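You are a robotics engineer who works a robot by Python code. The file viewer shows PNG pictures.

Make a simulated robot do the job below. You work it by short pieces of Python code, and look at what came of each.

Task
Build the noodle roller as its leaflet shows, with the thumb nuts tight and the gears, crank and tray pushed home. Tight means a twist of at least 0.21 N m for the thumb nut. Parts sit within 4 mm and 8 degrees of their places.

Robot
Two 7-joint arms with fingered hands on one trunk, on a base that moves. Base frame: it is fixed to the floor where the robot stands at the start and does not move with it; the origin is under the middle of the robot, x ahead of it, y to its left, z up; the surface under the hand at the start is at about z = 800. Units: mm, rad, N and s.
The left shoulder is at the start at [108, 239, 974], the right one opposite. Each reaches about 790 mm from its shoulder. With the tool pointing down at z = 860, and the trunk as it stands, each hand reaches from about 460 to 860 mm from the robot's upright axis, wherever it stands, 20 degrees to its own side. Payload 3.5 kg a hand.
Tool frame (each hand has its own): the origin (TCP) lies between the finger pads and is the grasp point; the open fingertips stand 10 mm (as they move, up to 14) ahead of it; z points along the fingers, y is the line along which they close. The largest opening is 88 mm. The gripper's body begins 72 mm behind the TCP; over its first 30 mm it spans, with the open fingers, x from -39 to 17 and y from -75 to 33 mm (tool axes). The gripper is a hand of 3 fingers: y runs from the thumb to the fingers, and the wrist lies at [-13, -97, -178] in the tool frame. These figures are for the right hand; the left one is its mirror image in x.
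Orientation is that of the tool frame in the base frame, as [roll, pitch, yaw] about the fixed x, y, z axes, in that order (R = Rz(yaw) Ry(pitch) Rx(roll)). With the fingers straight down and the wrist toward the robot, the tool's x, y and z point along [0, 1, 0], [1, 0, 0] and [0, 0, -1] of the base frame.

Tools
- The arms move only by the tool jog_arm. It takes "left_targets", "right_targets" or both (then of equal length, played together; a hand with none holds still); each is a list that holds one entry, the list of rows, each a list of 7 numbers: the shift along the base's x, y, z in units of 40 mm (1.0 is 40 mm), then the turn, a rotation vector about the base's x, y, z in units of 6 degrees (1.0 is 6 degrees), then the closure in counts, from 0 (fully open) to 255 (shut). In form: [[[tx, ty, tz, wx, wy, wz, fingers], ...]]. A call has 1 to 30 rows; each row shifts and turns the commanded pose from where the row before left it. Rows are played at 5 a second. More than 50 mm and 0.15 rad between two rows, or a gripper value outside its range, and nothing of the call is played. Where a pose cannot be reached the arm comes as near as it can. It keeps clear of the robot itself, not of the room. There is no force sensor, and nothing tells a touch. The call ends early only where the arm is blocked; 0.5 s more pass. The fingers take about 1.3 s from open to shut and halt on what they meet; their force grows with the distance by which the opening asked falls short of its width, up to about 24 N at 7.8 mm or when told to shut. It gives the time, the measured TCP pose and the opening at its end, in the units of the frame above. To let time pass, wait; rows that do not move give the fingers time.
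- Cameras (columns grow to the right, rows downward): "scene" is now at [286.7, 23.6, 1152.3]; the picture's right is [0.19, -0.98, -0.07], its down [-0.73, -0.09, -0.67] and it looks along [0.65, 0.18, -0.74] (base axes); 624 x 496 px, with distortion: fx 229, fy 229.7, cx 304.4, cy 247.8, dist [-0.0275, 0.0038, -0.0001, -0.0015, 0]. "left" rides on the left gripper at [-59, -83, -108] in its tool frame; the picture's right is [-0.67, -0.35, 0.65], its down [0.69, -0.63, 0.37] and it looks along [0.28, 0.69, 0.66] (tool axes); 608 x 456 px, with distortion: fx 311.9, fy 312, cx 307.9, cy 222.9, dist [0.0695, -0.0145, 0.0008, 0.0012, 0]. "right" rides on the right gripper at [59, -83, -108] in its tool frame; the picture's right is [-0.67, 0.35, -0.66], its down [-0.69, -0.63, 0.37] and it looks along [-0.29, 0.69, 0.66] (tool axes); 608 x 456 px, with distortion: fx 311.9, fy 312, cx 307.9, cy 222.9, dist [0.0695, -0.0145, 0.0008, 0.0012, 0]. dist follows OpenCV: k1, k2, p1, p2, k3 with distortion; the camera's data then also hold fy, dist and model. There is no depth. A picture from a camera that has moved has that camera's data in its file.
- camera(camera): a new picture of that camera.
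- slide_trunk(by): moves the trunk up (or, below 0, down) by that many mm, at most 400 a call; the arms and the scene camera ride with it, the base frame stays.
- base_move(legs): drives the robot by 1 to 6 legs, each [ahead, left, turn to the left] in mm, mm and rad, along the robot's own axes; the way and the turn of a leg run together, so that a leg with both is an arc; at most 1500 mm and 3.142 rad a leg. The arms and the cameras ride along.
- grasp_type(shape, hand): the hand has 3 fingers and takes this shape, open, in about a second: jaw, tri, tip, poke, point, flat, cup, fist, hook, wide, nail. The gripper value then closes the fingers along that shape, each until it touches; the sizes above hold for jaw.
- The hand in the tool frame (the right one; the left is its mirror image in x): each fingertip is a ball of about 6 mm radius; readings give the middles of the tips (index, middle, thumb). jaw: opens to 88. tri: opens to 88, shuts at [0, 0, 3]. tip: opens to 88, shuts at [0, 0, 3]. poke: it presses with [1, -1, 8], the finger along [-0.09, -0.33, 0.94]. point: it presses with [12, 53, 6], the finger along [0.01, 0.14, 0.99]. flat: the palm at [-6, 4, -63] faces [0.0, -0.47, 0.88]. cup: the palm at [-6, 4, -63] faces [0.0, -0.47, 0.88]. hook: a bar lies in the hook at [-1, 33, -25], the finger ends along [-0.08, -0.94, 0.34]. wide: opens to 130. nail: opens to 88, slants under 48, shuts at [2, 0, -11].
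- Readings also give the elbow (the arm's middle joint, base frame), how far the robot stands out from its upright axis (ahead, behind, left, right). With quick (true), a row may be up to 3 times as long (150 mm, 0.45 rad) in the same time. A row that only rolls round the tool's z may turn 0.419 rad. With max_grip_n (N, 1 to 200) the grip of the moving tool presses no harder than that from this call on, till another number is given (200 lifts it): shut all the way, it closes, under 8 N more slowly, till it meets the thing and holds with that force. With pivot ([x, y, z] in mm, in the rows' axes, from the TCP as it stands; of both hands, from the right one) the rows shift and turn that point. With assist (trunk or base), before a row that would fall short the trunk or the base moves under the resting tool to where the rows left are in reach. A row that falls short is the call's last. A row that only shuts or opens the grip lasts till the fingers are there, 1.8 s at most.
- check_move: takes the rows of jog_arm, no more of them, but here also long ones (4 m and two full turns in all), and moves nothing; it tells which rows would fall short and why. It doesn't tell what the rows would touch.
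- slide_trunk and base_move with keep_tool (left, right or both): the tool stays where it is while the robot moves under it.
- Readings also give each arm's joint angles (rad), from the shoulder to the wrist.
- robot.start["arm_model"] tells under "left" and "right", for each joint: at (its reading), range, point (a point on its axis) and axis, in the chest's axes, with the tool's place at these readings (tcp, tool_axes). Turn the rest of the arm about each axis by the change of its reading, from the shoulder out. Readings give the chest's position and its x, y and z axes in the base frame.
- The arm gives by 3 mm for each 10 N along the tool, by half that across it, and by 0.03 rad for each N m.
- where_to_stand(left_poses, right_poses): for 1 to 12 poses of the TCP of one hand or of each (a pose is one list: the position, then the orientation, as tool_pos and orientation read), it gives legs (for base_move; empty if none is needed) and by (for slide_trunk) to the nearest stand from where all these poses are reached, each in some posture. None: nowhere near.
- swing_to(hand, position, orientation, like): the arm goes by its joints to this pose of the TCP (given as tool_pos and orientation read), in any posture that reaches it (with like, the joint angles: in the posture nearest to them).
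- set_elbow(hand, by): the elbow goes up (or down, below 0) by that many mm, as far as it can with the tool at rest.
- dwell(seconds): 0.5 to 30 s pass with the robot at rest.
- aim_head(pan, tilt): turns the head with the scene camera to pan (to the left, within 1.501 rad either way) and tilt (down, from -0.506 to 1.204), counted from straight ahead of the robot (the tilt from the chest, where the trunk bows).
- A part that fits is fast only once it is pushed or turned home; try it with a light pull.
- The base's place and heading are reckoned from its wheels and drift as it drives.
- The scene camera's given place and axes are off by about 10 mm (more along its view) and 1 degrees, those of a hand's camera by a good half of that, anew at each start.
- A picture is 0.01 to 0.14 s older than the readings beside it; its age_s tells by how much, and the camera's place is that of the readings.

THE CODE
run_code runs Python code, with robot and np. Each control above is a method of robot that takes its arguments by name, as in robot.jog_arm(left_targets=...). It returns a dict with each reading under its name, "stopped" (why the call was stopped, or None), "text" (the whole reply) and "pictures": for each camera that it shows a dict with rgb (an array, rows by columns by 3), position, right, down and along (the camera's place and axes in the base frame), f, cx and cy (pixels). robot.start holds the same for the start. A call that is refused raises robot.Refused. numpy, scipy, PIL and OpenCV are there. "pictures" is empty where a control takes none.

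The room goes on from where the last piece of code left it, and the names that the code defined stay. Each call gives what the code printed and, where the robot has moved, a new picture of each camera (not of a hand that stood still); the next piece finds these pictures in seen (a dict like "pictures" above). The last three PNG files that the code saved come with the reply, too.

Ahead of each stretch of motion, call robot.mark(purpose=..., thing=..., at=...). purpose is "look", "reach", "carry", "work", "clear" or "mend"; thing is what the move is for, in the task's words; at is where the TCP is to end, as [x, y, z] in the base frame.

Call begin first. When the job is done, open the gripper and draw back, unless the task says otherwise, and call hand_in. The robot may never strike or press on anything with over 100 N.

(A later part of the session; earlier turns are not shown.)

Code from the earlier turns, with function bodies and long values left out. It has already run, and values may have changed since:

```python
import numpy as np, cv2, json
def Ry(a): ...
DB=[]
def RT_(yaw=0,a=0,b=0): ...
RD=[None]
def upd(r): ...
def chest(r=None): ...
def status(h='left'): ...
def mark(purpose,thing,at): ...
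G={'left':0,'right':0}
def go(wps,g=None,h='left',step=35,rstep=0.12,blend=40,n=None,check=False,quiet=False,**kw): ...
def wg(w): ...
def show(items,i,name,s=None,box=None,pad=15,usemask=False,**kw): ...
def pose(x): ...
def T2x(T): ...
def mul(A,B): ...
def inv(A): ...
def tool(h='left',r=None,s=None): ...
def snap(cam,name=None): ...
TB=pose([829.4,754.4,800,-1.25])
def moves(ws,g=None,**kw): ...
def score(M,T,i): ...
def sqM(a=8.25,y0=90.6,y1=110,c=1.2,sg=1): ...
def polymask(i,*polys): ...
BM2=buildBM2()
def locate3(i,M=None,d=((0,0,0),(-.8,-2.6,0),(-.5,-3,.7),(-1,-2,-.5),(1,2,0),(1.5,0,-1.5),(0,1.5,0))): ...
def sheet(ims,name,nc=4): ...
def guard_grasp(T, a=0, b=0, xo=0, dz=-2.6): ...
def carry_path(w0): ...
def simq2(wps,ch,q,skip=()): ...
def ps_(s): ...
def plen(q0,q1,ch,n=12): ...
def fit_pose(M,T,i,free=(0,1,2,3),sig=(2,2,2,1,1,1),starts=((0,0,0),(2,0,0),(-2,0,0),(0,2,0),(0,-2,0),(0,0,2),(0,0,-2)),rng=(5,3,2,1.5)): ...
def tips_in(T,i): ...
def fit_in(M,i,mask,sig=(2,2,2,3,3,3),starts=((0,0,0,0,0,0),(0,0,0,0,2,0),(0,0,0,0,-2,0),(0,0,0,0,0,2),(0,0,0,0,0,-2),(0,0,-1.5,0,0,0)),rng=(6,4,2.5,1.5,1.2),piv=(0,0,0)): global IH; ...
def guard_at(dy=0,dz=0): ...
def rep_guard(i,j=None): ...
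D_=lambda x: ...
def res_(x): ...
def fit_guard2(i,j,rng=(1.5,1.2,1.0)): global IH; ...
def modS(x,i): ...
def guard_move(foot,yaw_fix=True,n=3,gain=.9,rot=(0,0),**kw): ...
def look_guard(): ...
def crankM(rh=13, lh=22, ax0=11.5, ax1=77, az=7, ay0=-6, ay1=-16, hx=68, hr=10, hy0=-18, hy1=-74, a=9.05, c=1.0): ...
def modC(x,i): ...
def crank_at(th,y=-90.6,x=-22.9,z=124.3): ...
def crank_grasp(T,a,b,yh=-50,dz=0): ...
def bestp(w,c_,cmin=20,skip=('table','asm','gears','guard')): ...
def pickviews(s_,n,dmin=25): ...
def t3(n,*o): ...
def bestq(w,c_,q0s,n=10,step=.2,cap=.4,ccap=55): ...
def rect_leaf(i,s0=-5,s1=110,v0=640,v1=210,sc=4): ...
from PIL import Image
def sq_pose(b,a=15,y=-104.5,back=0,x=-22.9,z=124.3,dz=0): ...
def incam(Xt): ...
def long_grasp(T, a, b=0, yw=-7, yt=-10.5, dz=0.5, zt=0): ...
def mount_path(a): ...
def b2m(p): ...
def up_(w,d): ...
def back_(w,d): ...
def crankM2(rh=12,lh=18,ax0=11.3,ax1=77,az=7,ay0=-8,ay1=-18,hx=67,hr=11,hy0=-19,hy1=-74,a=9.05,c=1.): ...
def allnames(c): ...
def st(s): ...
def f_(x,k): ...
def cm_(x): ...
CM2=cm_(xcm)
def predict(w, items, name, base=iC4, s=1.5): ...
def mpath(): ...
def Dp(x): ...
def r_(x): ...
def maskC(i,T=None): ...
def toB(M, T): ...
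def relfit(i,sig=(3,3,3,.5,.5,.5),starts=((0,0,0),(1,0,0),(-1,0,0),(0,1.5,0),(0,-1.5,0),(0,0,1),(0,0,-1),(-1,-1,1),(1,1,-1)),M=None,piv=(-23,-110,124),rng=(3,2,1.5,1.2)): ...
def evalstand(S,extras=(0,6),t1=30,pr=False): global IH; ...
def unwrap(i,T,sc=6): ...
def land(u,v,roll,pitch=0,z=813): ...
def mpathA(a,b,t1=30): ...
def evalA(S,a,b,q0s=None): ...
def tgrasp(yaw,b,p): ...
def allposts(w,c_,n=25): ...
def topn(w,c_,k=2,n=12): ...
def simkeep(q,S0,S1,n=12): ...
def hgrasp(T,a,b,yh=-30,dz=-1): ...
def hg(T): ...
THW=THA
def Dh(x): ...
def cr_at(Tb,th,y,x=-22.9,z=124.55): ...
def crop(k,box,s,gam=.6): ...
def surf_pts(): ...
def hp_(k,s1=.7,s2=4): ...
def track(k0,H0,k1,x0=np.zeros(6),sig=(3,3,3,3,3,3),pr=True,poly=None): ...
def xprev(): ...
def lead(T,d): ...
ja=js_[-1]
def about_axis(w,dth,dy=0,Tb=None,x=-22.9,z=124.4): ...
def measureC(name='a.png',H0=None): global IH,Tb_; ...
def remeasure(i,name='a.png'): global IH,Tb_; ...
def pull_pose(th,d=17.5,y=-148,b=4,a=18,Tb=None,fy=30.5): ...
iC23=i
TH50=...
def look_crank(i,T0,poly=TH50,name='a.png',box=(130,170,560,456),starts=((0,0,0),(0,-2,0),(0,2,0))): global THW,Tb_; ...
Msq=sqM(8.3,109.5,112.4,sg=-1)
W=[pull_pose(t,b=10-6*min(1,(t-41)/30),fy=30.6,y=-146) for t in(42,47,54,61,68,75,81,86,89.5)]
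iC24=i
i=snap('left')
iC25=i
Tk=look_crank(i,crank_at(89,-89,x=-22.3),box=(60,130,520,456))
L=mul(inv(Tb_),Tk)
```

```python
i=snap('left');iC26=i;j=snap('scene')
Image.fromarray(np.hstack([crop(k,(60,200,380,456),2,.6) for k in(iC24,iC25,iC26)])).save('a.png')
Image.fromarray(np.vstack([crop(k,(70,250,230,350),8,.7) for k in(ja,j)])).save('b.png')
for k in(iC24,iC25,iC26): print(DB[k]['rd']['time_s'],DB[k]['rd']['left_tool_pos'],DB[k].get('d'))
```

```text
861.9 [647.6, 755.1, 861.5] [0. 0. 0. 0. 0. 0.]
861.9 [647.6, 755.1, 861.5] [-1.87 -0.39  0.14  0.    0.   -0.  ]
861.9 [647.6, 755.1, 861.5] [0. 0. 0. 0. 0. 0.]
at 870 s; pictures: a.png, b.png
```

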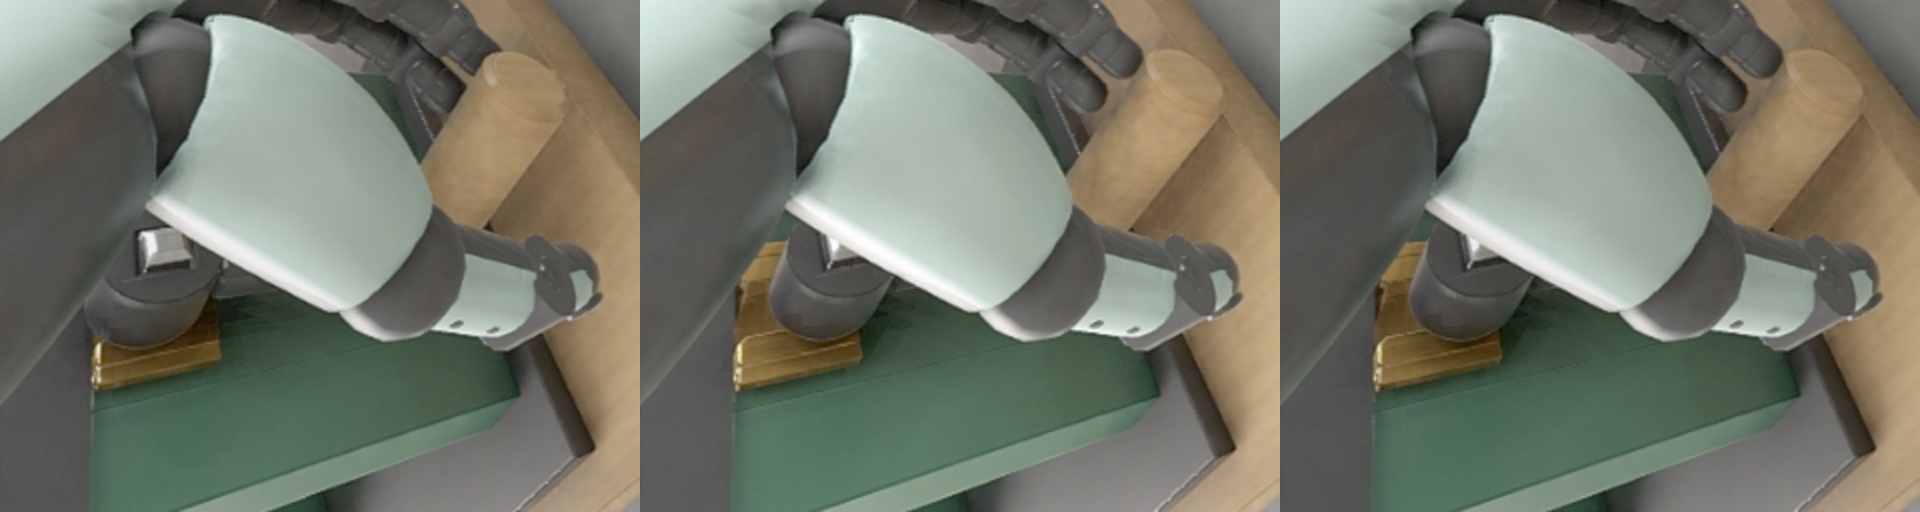

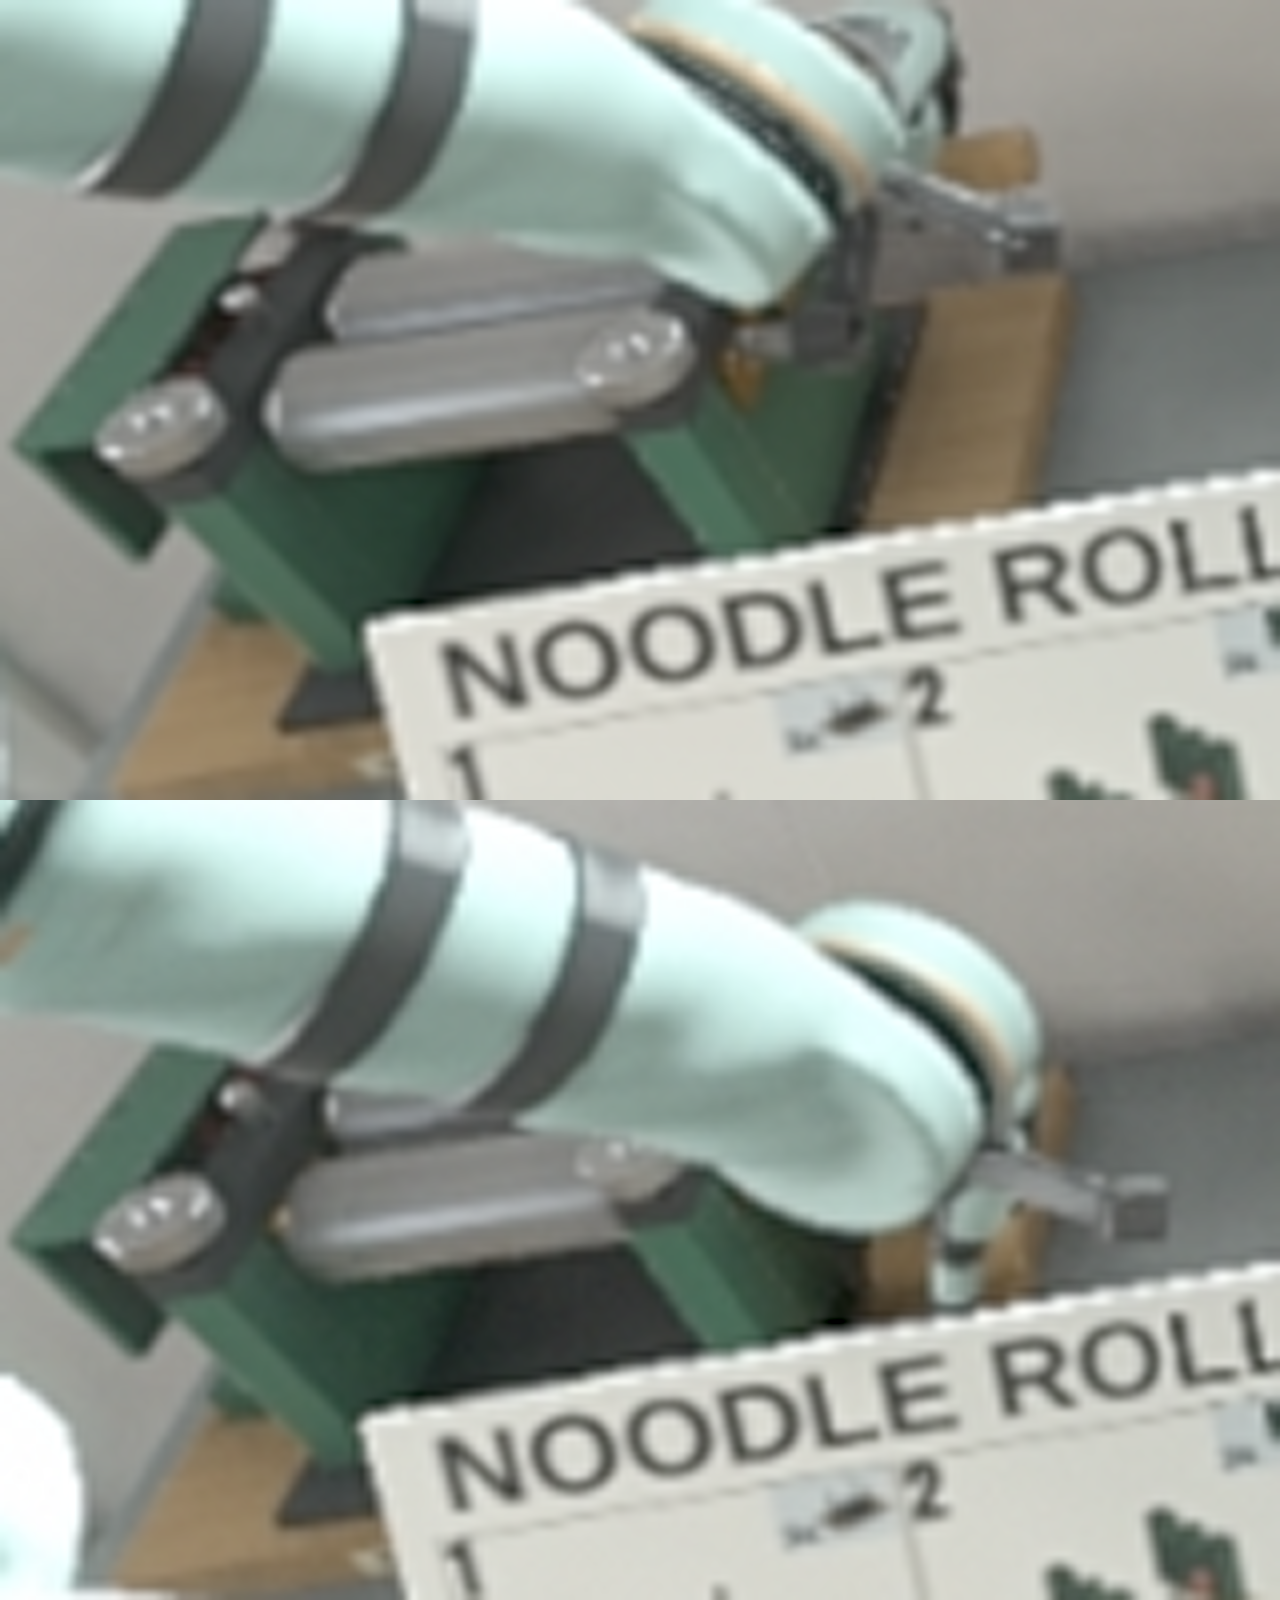

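```python
ims=[RD[0]['pictures']['left']['rgb'] if 'left' in RD[0]['pictures'] else None,DB[iC24]['rgb'],seen['left']['rgb'] if 'left' in seen else None,DB[iC25]['rgb']]
print([x is not None for x in ims],[RD[0]['pictures']['left'].get('age_s') if ims[0] is not None else None])
def cr2(a,box,s,gam=.6):
    a=a[box[1]:box[3],box[0]:box[2]].astype(np.float32)/255;return (np.clip(cv2.resize(a,None,fx=s,fy=s,interpolation=cv2.INTER_CUBIC),0,1)**gam*255).astype(np.uint8)
Image.fromarray(np.hstack([cr2(a,(90,290,210,410),4) for a in ims if a is not None])).save('a.png')
L_=[robot.camera(camera='left') for _ in range(5)];print([l.get('time_s') for l in L_], L_[0]['text'][:300])
A_=np.array([l['pictures']['left']['rgb'].astype(np.float32).mean(2) for l in L_]);A_/=A_.mean((1,2),keepdims=True)
A_=np.array([cv2.GaussianBlur(a,(0,0),1) for a in A_]);sd=A_.std(0)
Image.fromarray(cv2.resize(np.clip(sd*3000,0,255).astype(np.uint8),None,fx=2,fy=2)).save('b.png')
```

```text
[False, True, True, True] [None]
[None, None, None, None, None] taken
at 875 s; pictures: a.png, b.png
```

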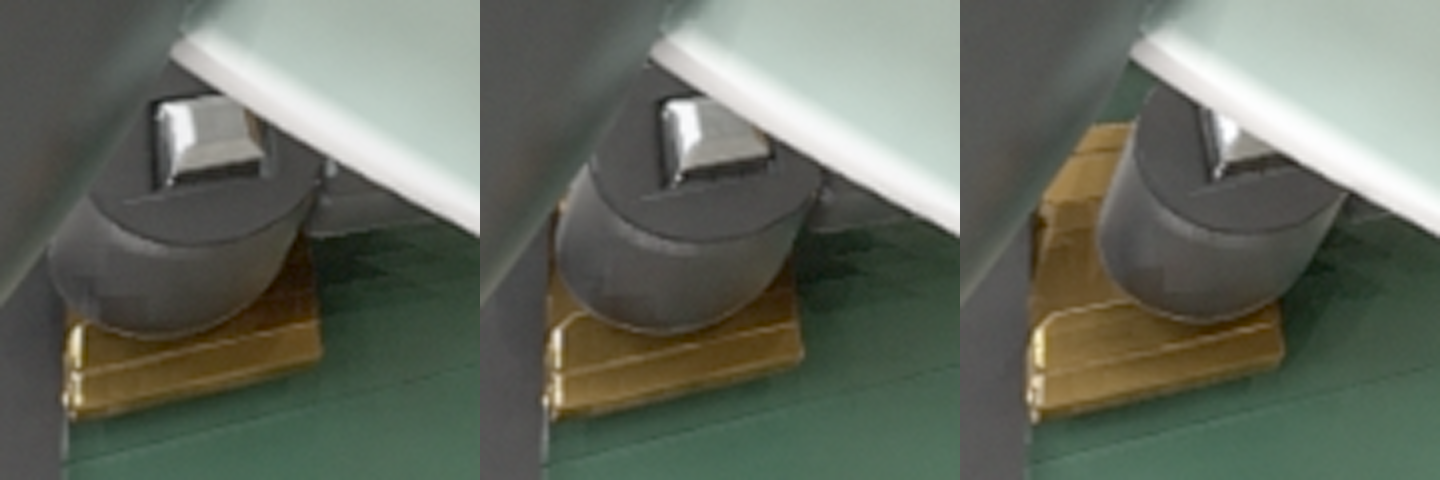

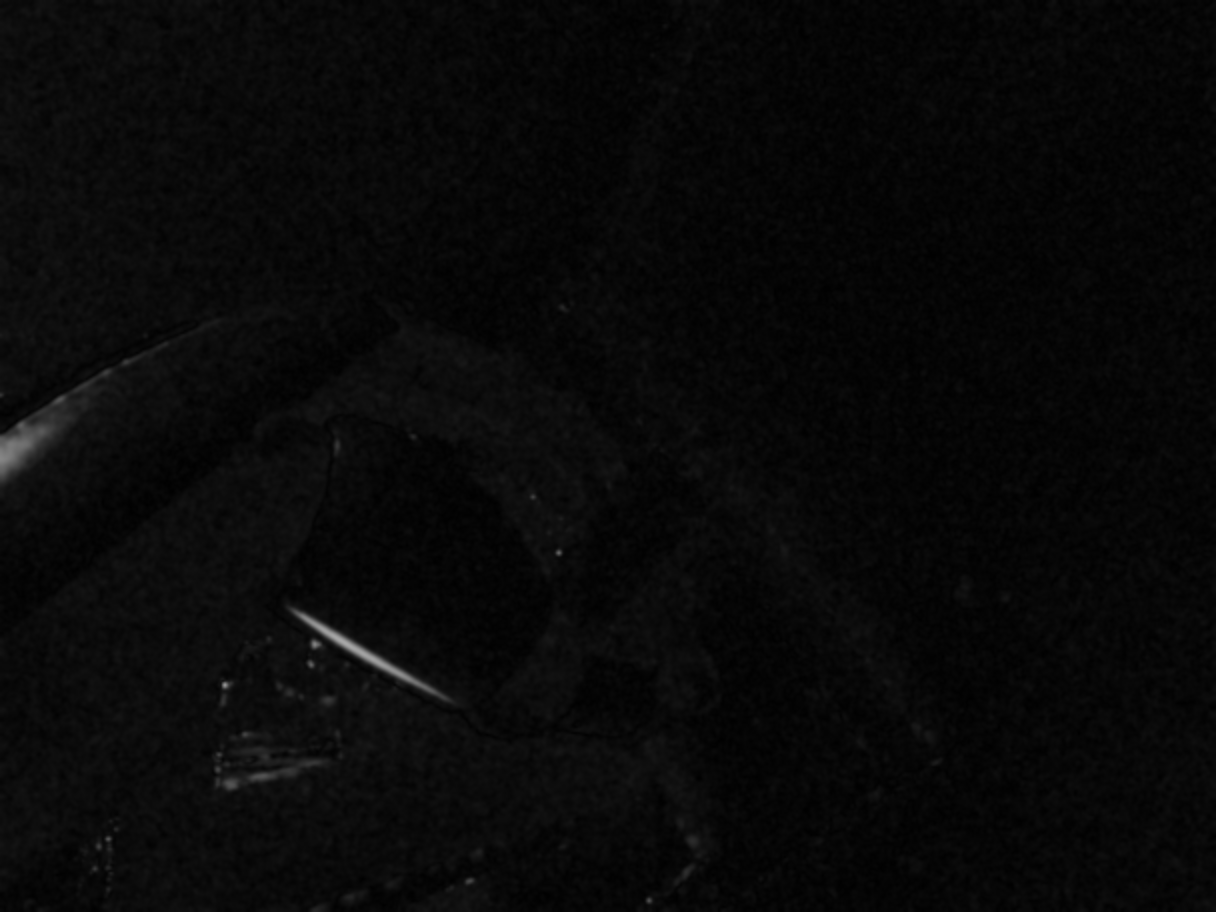

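```python
def look_crank(i,T0,poly=TH50,name='a.png',box=(60,130,520,456),starts=((0,0,0),(0,-2,0),(0,2,0)),sig=(1.5,3,1.5,2,6,2),dps=(0,-4,4)):
    global THW,Tb_
    THW=poly;maskC(i,T0);locate3(i,d=((0,0,0),(-1.8,-.4,.1),(-1.5,2,0),(0,2,0),(0,-2,0),(0,0,2),(0,0,-2)));Tb_=relfit(i,piv=(0,-110,124),starts=((0,0,0),(0,-2,0),(0,-1,1)))
    polymask(i,poly);T1=mul(mul(Tb_,inv(TB)),T0);best=None
    for dp in dps:
        T=fit_pose(CM2,mul(T1,pose([0,0,0,0,dp,0])),i,free=(0,1,2,3,4,5),sig=sig,starts=starts,rng=(6,4,3,2,1.5))
        if best is None or score(CM2,T,i)>best[0]: best=(score(CM2,T,i),T)
    T=best[1];L=mul(inv(Tb_),T);ax=L[1][:,0];print('hub',L[0].round(2),'angle',np.degrees(np.arctan2(-ax[2],ax[0])).round(1),'axis',L[1][:,1].round(3),round(best[0],2))
    show([(BM2,Tb_),(CM2,T)],i,name,s=3.5,box=box);return T
TH50=[(0,185),(100,158),(190,142),(205,158),(262,172),(305,205),(314,232),(296,258),(270,262),(282,300),(300,312),(348,316),(364,335),(358,357),(305,379),(240,372),(135,303),(50,412),(0,456)]
Tk=look_crank(iC26,crank_at(88,-89.5,x=-22.3,z=113.5),poly=TH50,starts=((0,0,0),(2,0,0),(-2,0,0)))
```

```text
locate2 [(4.43, [-2.54, 1.08, 2.52, -0.05, -0.02, 0.19]), (4.2, [-1.81, -0.43, 0.13, 0.08, 0.15, -0.08]), (4.2, [-1.8, -0.43, 0.11, 0.08, 0.15, -0.08])]
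4.52 [-0.16 -0.35  0.13 -0.06 -0.16  0.23]
4.43 [-0.06 -0.02  0.12 -0.02 -0.09 -0.06]
4.43 [-0.09 -0.02  0.13 -0.04 -0.1  -0.07]
fit [-0.78  1.48  0.68  1.48 -1.58  1.78] [4.18, 4.18, 4.18]
fit [-0.73  1.47  0.73  1.5   2.4   1.88] [4.18, 3.81, 3.34]
fit [-0.82  1.48  0.63  1.49 -5.58  1.68] [4.18, 3.17, 2.99]
hub [-21.64 -88.02 114.3 ] angle 86.4 axis [0.03 1.   0.03] 4.18
at 875 s; pictures: a.png
```

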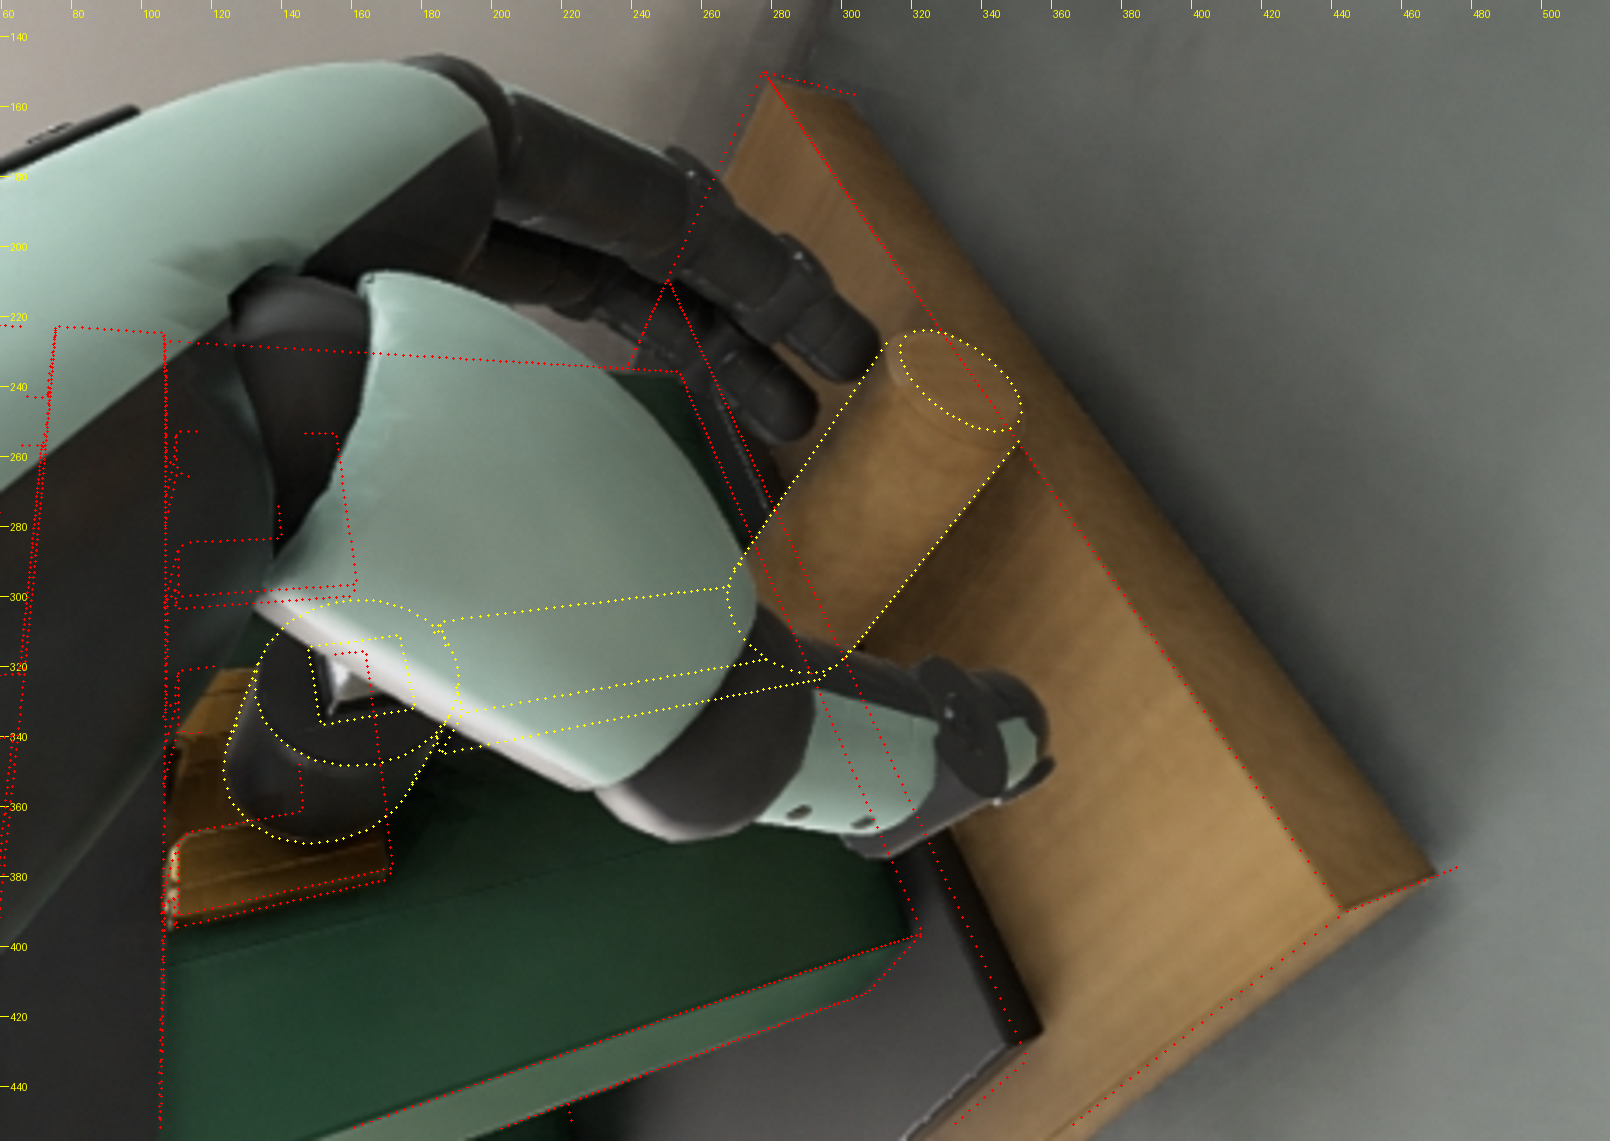

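```python
Tbk=Tb_;hc=mul(inv(Tbk),Tk);hc=hc[0]+hc[1]@[67.7,-44,0];print(hc.round(1))
R_=Ry(np.radians(2))@RT_(0,20,0);wgp=mul(Tbk,(np.array([hc[0],-133,hc[2]-6])-R_@[0,0,3],R_))
W=[(wgp[0]+[0,-9,10],wgp[1]),wgp];print(ps_(simq2(W+[up_(wgp,[0,0,20])],chest(),np.array(RD[0]['left_joint angles']))))
mark('mend','front roller',wgp[0]+[0,0,17])
go(W,step=12,blend=6)
r=upd(robot.jog_arm(left_targets=[[[0,0,0,0,0,0,255],[0,0,0,0,0,0,255]]],max_grip_n=18));G['left']=255;status();print(r['left_fingertips'])
i=snap('left');iR0=i;Image.fromarray(crop(i,(40,130,460,456),3,.6)).save('a.png')
```

```text
[ -18.7 -130.2   45.5]
err 0.1 mar 0.6 j4 tv 0.2 {'leaf': 45, 'table': 31, 'asm': 31} q [1.0, 1.77, -1.81, 1.87, 0.82, -0.98, 1.92] elb [601.0, 703.0, 1266.0]
left tcp [805.88 618.76 843.6 ] ang [-2.25 20.11  2.33] w 48.3 q [0.965, 1.731, -1.815, 1.848, 0.775, -0.976, 1.976] elb [ 611.  698. 1256.] rob [174.85 373.58 -41.97] tr [-289.0, 165.0] t 877.5  
left tcp [807.6  617.18 842.4 ] ang [-2.25 20.11  2.33] w 8.9 q [0.965, 1.728, -1.815, 1.848, 0.771, -0.976, 1.977] elb [ 609.  696. 1254.] rob [174.85 373.58 -41.97] tr [-289.0, 165.0] t 879.9  
[[-1.6, 4.8, 2.3], [8.8, 4.4, 1.2], [0.4, -7.4, 0.4]]
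at 880 s; pictures: scene, left, a.png
```

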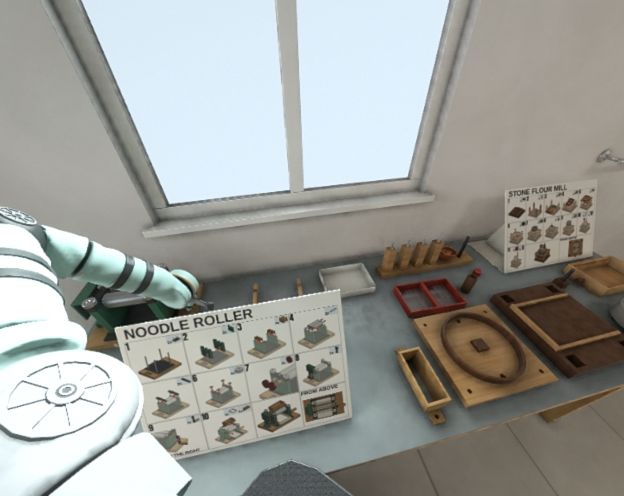

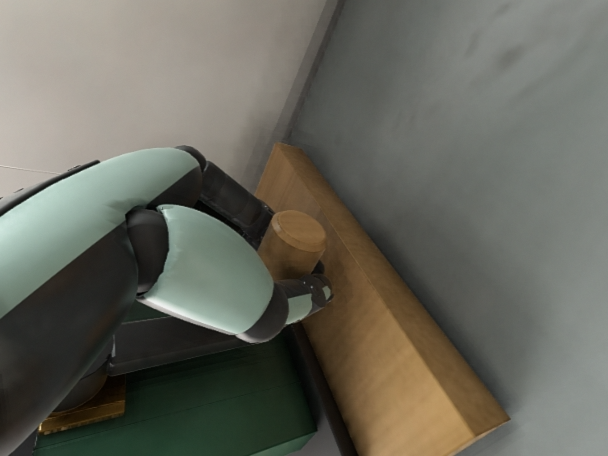

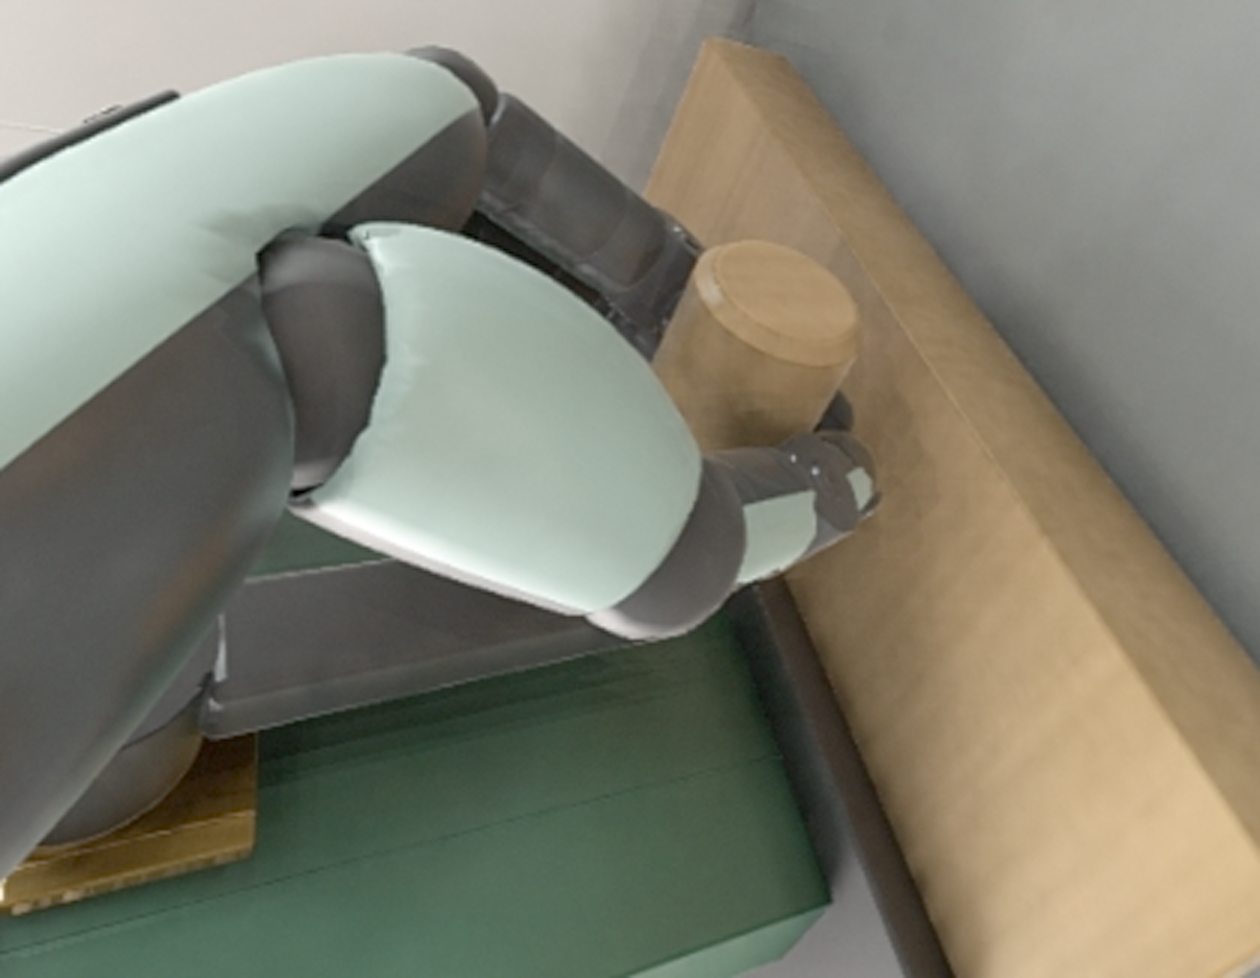

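```python
THZ=[(0,185),(100,158),(190,142),(207,158),(278,206),(262,248),(278,278),(318,272),(322,258),(336,290),(330,308),(250,346),(136,303),(112,352),(80,388),(40,424),(0,456)]
i=snap('left');iR1=i;j=snap('scene')
Tk=look_crank(i,crank_at(86,-89.5,x=-22,z=123),poly=THZ,starts=((0,0,0),(2,0,0),(-2,0,0),(4,0,0)),box=(20,130,520,456),sig=(4,3,1.5,4,6,4))
Image.fromarray(np.vstack([crop(k,(70,270,230,335),8,.7) for k in(ja,iC26+1,j)])).save('b.png')
```

```text
locate2 [(3.32, [-1.07, 0.83, 1.17, 0.13, -0.09, -0.14]), (3.29, [-2.11, 0.43, 0.69, 0.03, 0.01, 0.1]), (3.23, [0.14, -1.41, 0.39, -0.18, -0.01, -0.04])]
3.48 [-0.14 -0.68 -0.07  0.34  0.07  0.07]
3.39 [ 0.02 -0.7  -0.22  0.38  0.18  0.11]
3.34 [ 0.2  -1.25  0.37  0.53  0.36  0.23]
fit [-3.48  1.91 -1.23 -0.91  0.61  0.24] [3.56, 3.55, 3.01, 2.38]
fit [-3.19 -0.01 -1.19 -0.61 -0.29  1.35] [1.96, 1.95, 1.86, 1.69]
fit [-3.05  0.87 -1.4  -2.36 -2.85  4.5 ] [3.37, 3.28, 3.16, 2.36]
hub [-23.47 -87.59 126.39] angle 86.6 axis [ 0.01  1.   -0.02] 3.56
at 880 s; pictures: a.png, b.png
```

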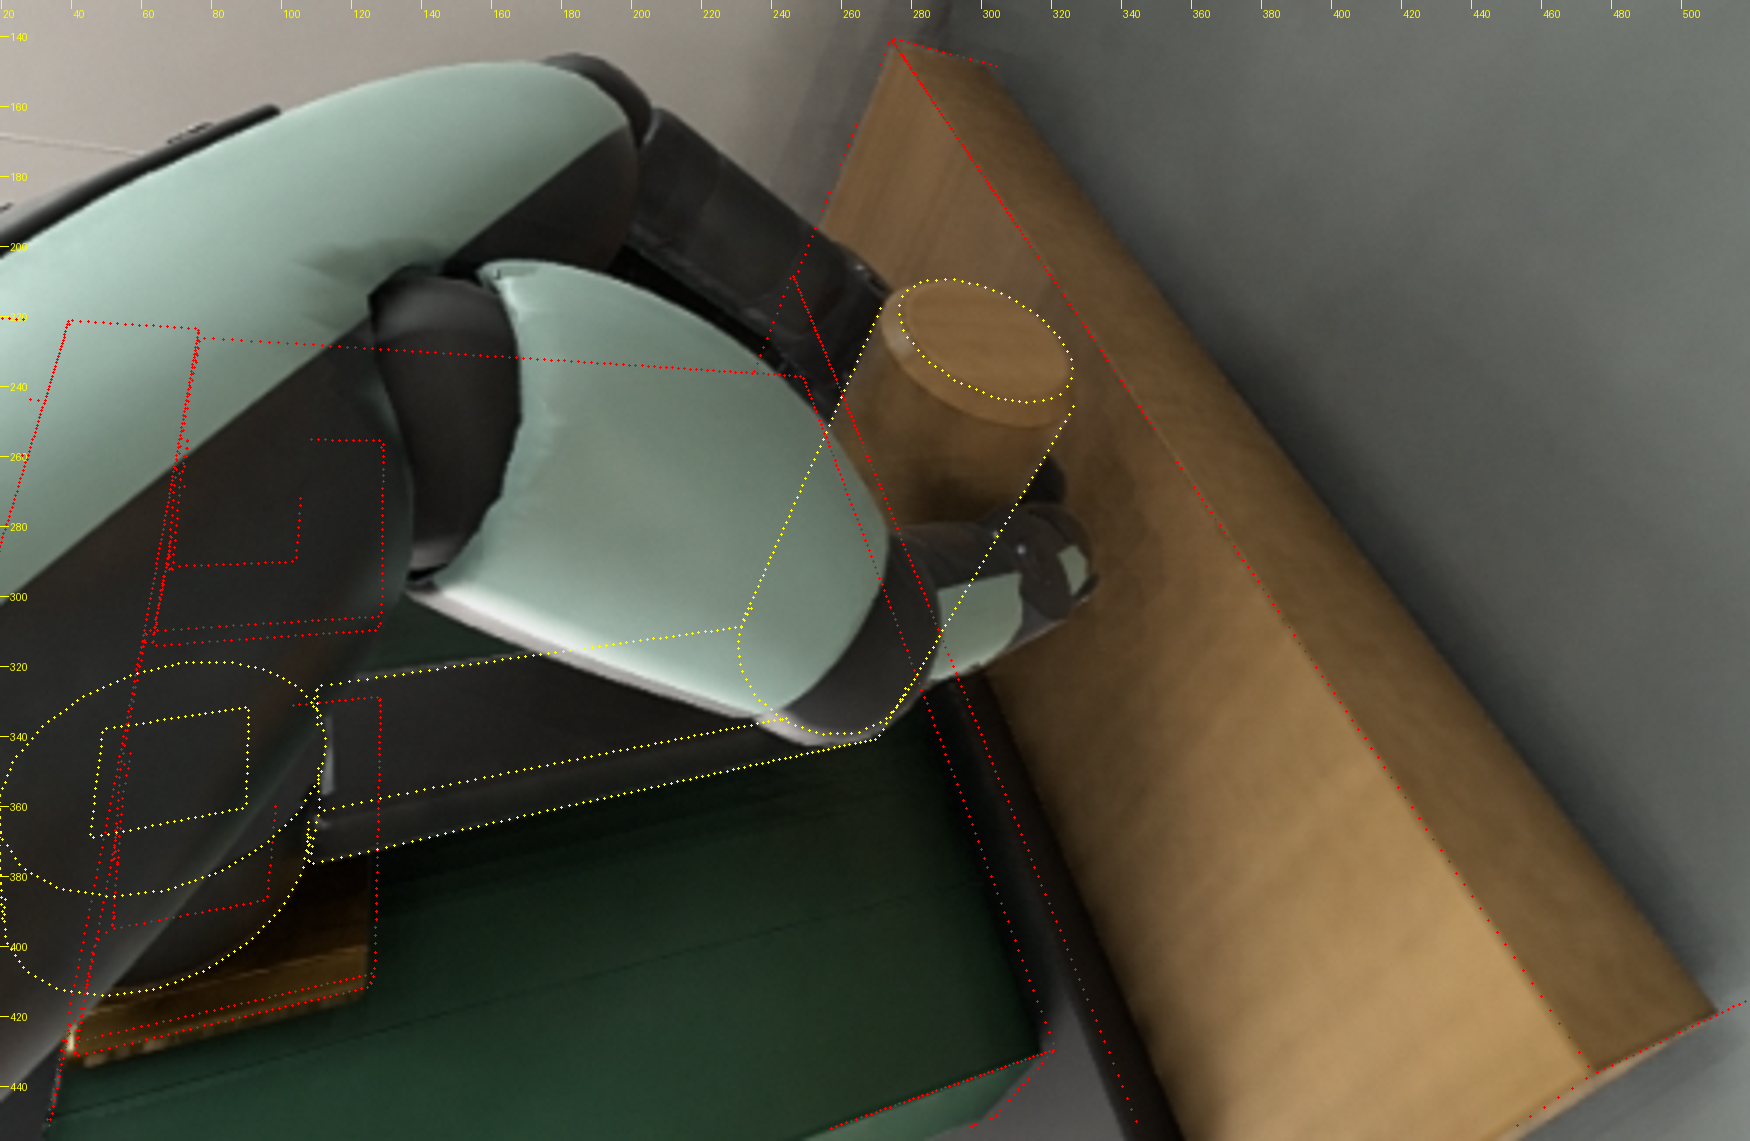

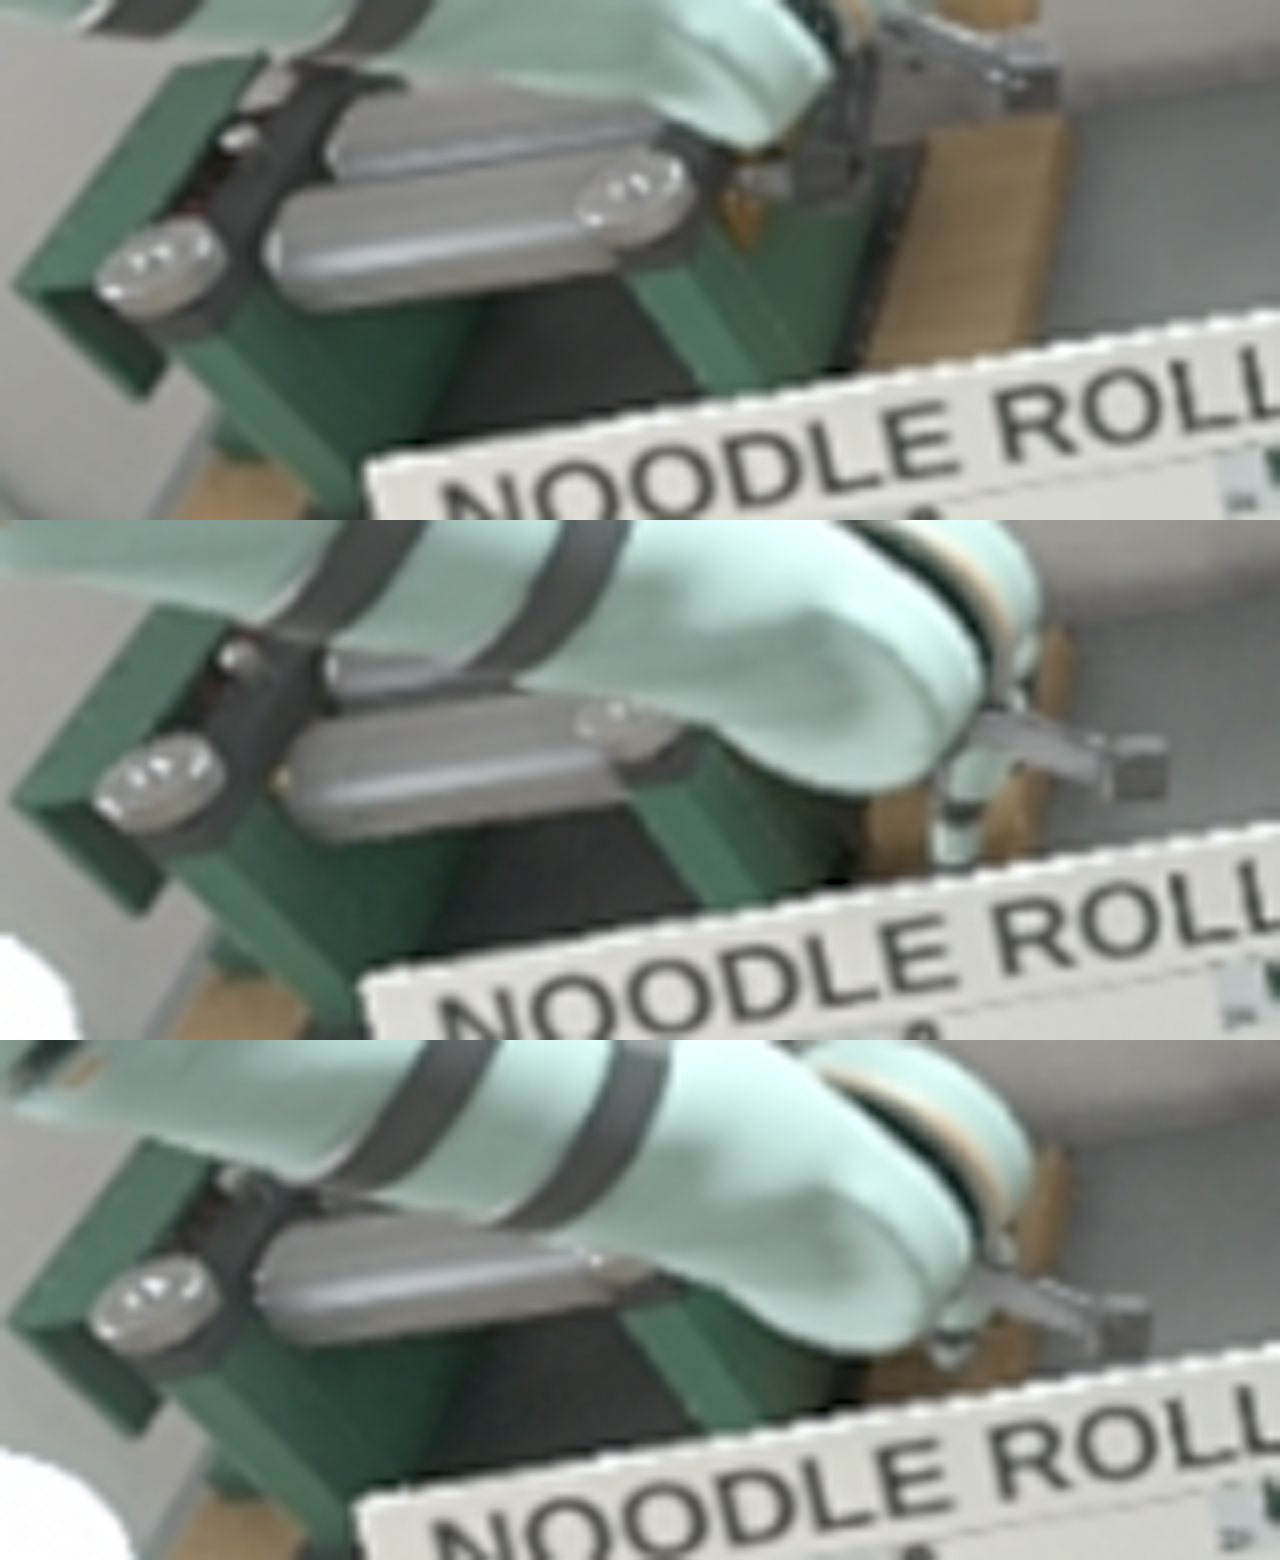

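```python
gs=[wg(w) for w in(14,20,26,33,40,46)]
r=upd(robot.jog_arm(left_targets=[[[0,0,0,0,0,0,g] for g in gs]],max_grip_n=10));G['left']=gs[-1];status()
ks_=[snap('left')];ts=[r['time_s']]
for n in range(2):
    r=upd(robot.dwell(seconds=1.0));ks_.append(snap('left'));ts.append(r['time_s'])
j=snap('scene');print(ts)
Image.fromarray(np.hstack([crop(k,(20,190,350,456),2,.6) for k in ks_])).save('a.png')
Image.fromarray(np.vstack([crop(k,(70,270,230,335),8,.7) for k in(ja,j)])).save('b.png')
```

```text
left tcp [806.56 618.1  843.4 ] ang [-2.25 19.94  2.27] w 44.3 q [0.965, 1.731, -1.815, 1.848, 0.775, -0.976, 1.976] elb [ 610.  699. 1257.] rob [174.85 373.58 -41.97] tr [-289.0, 165.0] t 882.8  
[882.8, 883.8, 884.8]
at 885 s; pictures: scene, left, a.png, b.png
```

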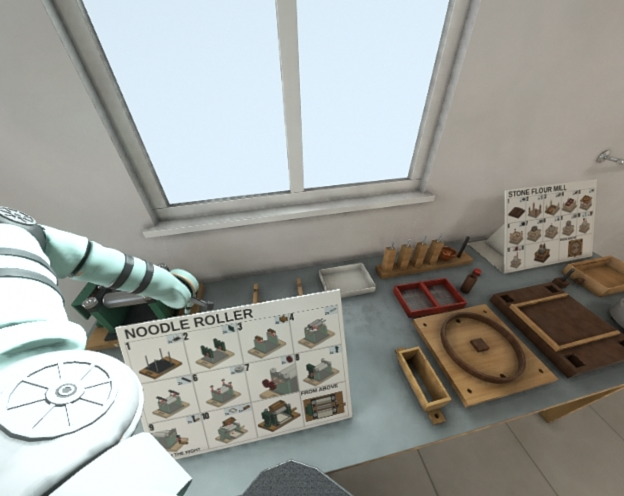

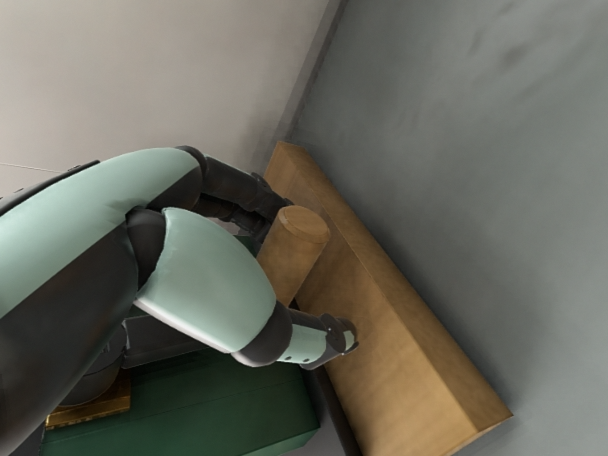

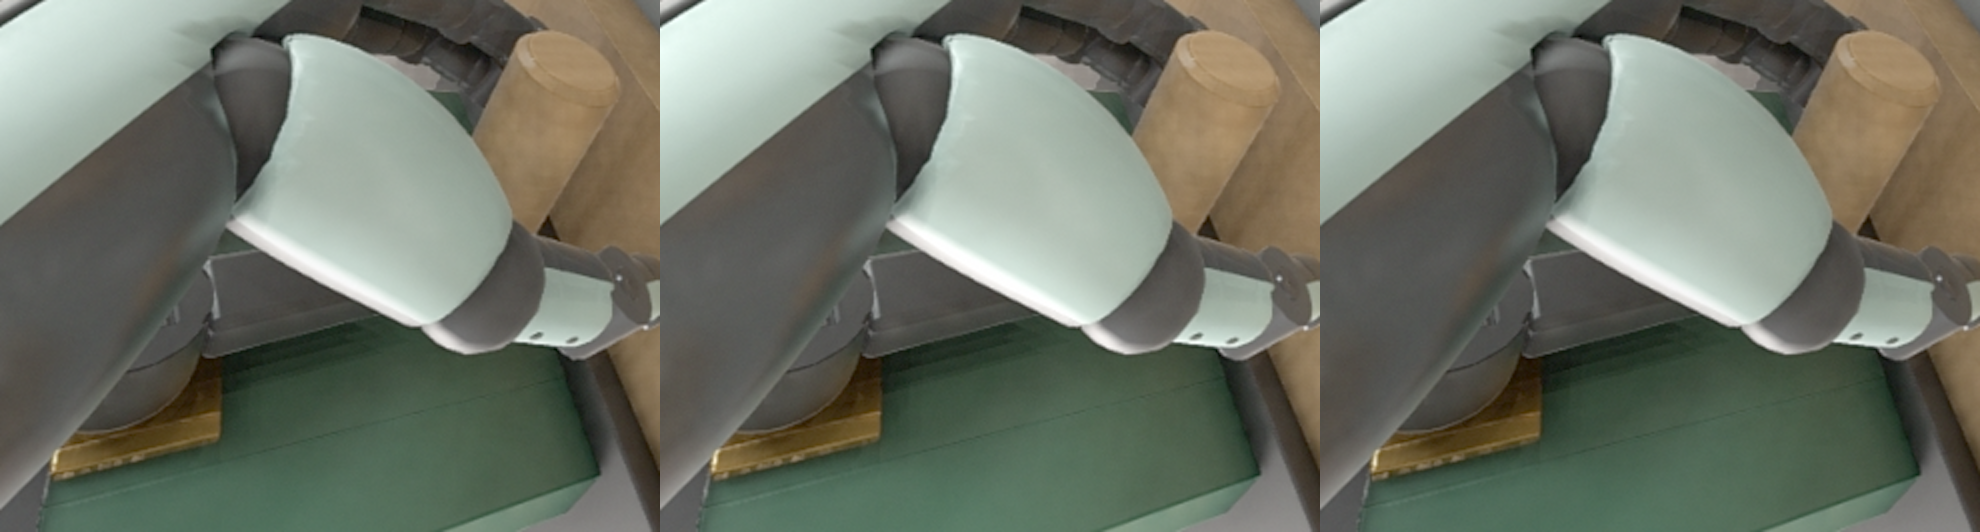

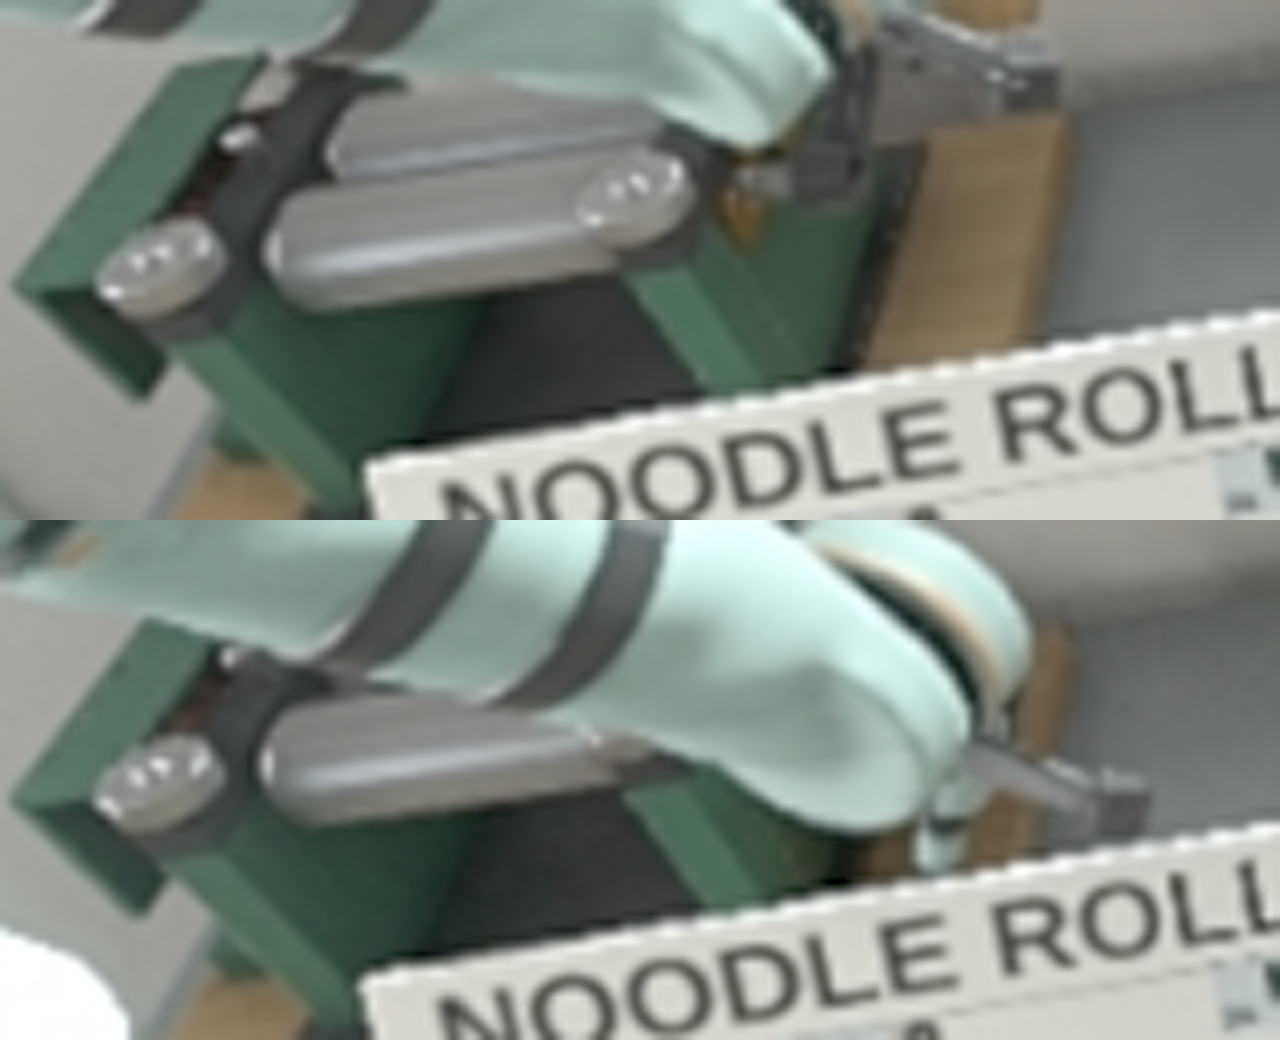

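```python
wv=mul(Tbk,(np.array([-5,-172,122.]),RT_(0,24,8)));w0=tool()
W=[back_(w0,32),wv];print(ps_(simq2(W,chest(),np.array(RD[0]['left_joint angles']))))
mark('clear','crank',wv[0]);go(W,step=22,blend=15)
i=snap('left');iR2=i;j=snap('scene')
Tk=look_crank(i,crank_at(86,-89.5,x=-22.5,z=124.3),poly=TH50,starts=((0,0,0),(0,-2,0),(0,2,0)),box=(130,170,560,456),sig=(2,3,1.5,3,6,3))
L=mul(inv(Tb_),Tk)
for ph in(80,86,92):
    Tq=fit_pose(Msq,mul(Tb_,pose([L[0][0],1.5,L[0][2],0,ph-90,0])),i,free=(0,1,2,4),sig=(.3,2,.3,1,5,1),starts=((0,0,0),),rng=(2,1.5,1));print(T2x(mul(inv(Tb_),Tq)).round(2))
```

```text
err 0.0 mar 0.62 j4 tv 0.5 {'leaf': 47, 'table': 38, 'asm': 36} q [1.18, 1.77, -1.73, 1.86, 1.26, -1.26, 1.68] elb [606.0, 692.0, 1279.0]
left tcp [821.3  579.82 921.  ] ang [-1.51 23.78  7.48] w 44.4 q [1.155, 1.782, -1.7, 1.88, 1.248, -1.264, 1.686] elb [ 608.  695. 1278.] rob [174.85 373.58 -41.97] tr [-289.0, 165.0] t 886.4  
locate2 [(4.85, [0.75, 1.24, 2.15, 0.02, 0.02, 0.16]), (4.85, [0.75, 1.23, 2.17, 0.02, 0.02, 0.16]), (4.85, [0.73, 1.22, 2.18, 0.02, 0.02, 0.17])]
4.85 [-0.    0.01  0.04  0.02 -0.02 -0.02]
4.85 [ 0.    0.02  0.03  0.03 -0.02 -0.02]
4.85 [-0.    0.    0.05  0.02 -0.02 -0.02]
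fit [-0.45  0.82 -1.45  2.55 -3.3  -1.41] [5.1, 5.1, 5.1]
fit [-0.57  0.8  -1.41  2.56  0.7  -1.22] [5.1, 5.1, 5.1]
fit [ 0.2  -0.23 -0.17  0.27 -4.36  3.2 ] [3.06, 3.04, 2.89]
hub [-23.98 -88.68 124.65] angle 82.7 axis [-0.03  1.    0.04] 5.1
fit [0.   0.3  0.02 0.18] [7.86]
[-23.98   1.8  124.67   0.    -9.82  -0.  ]
fit [ 0.02  0.29  0.02 -2.87] [7.88]
[-23.96   1.79 124.68   0.    -6.87  -0.  ]
fit [ 0.02 -0.24  0.   -2.04] [7.04]
[-23.96   1.26 124.65  -0.    -0.04   0.  ]
at 886 s; pictures: scene, left, a.png
```

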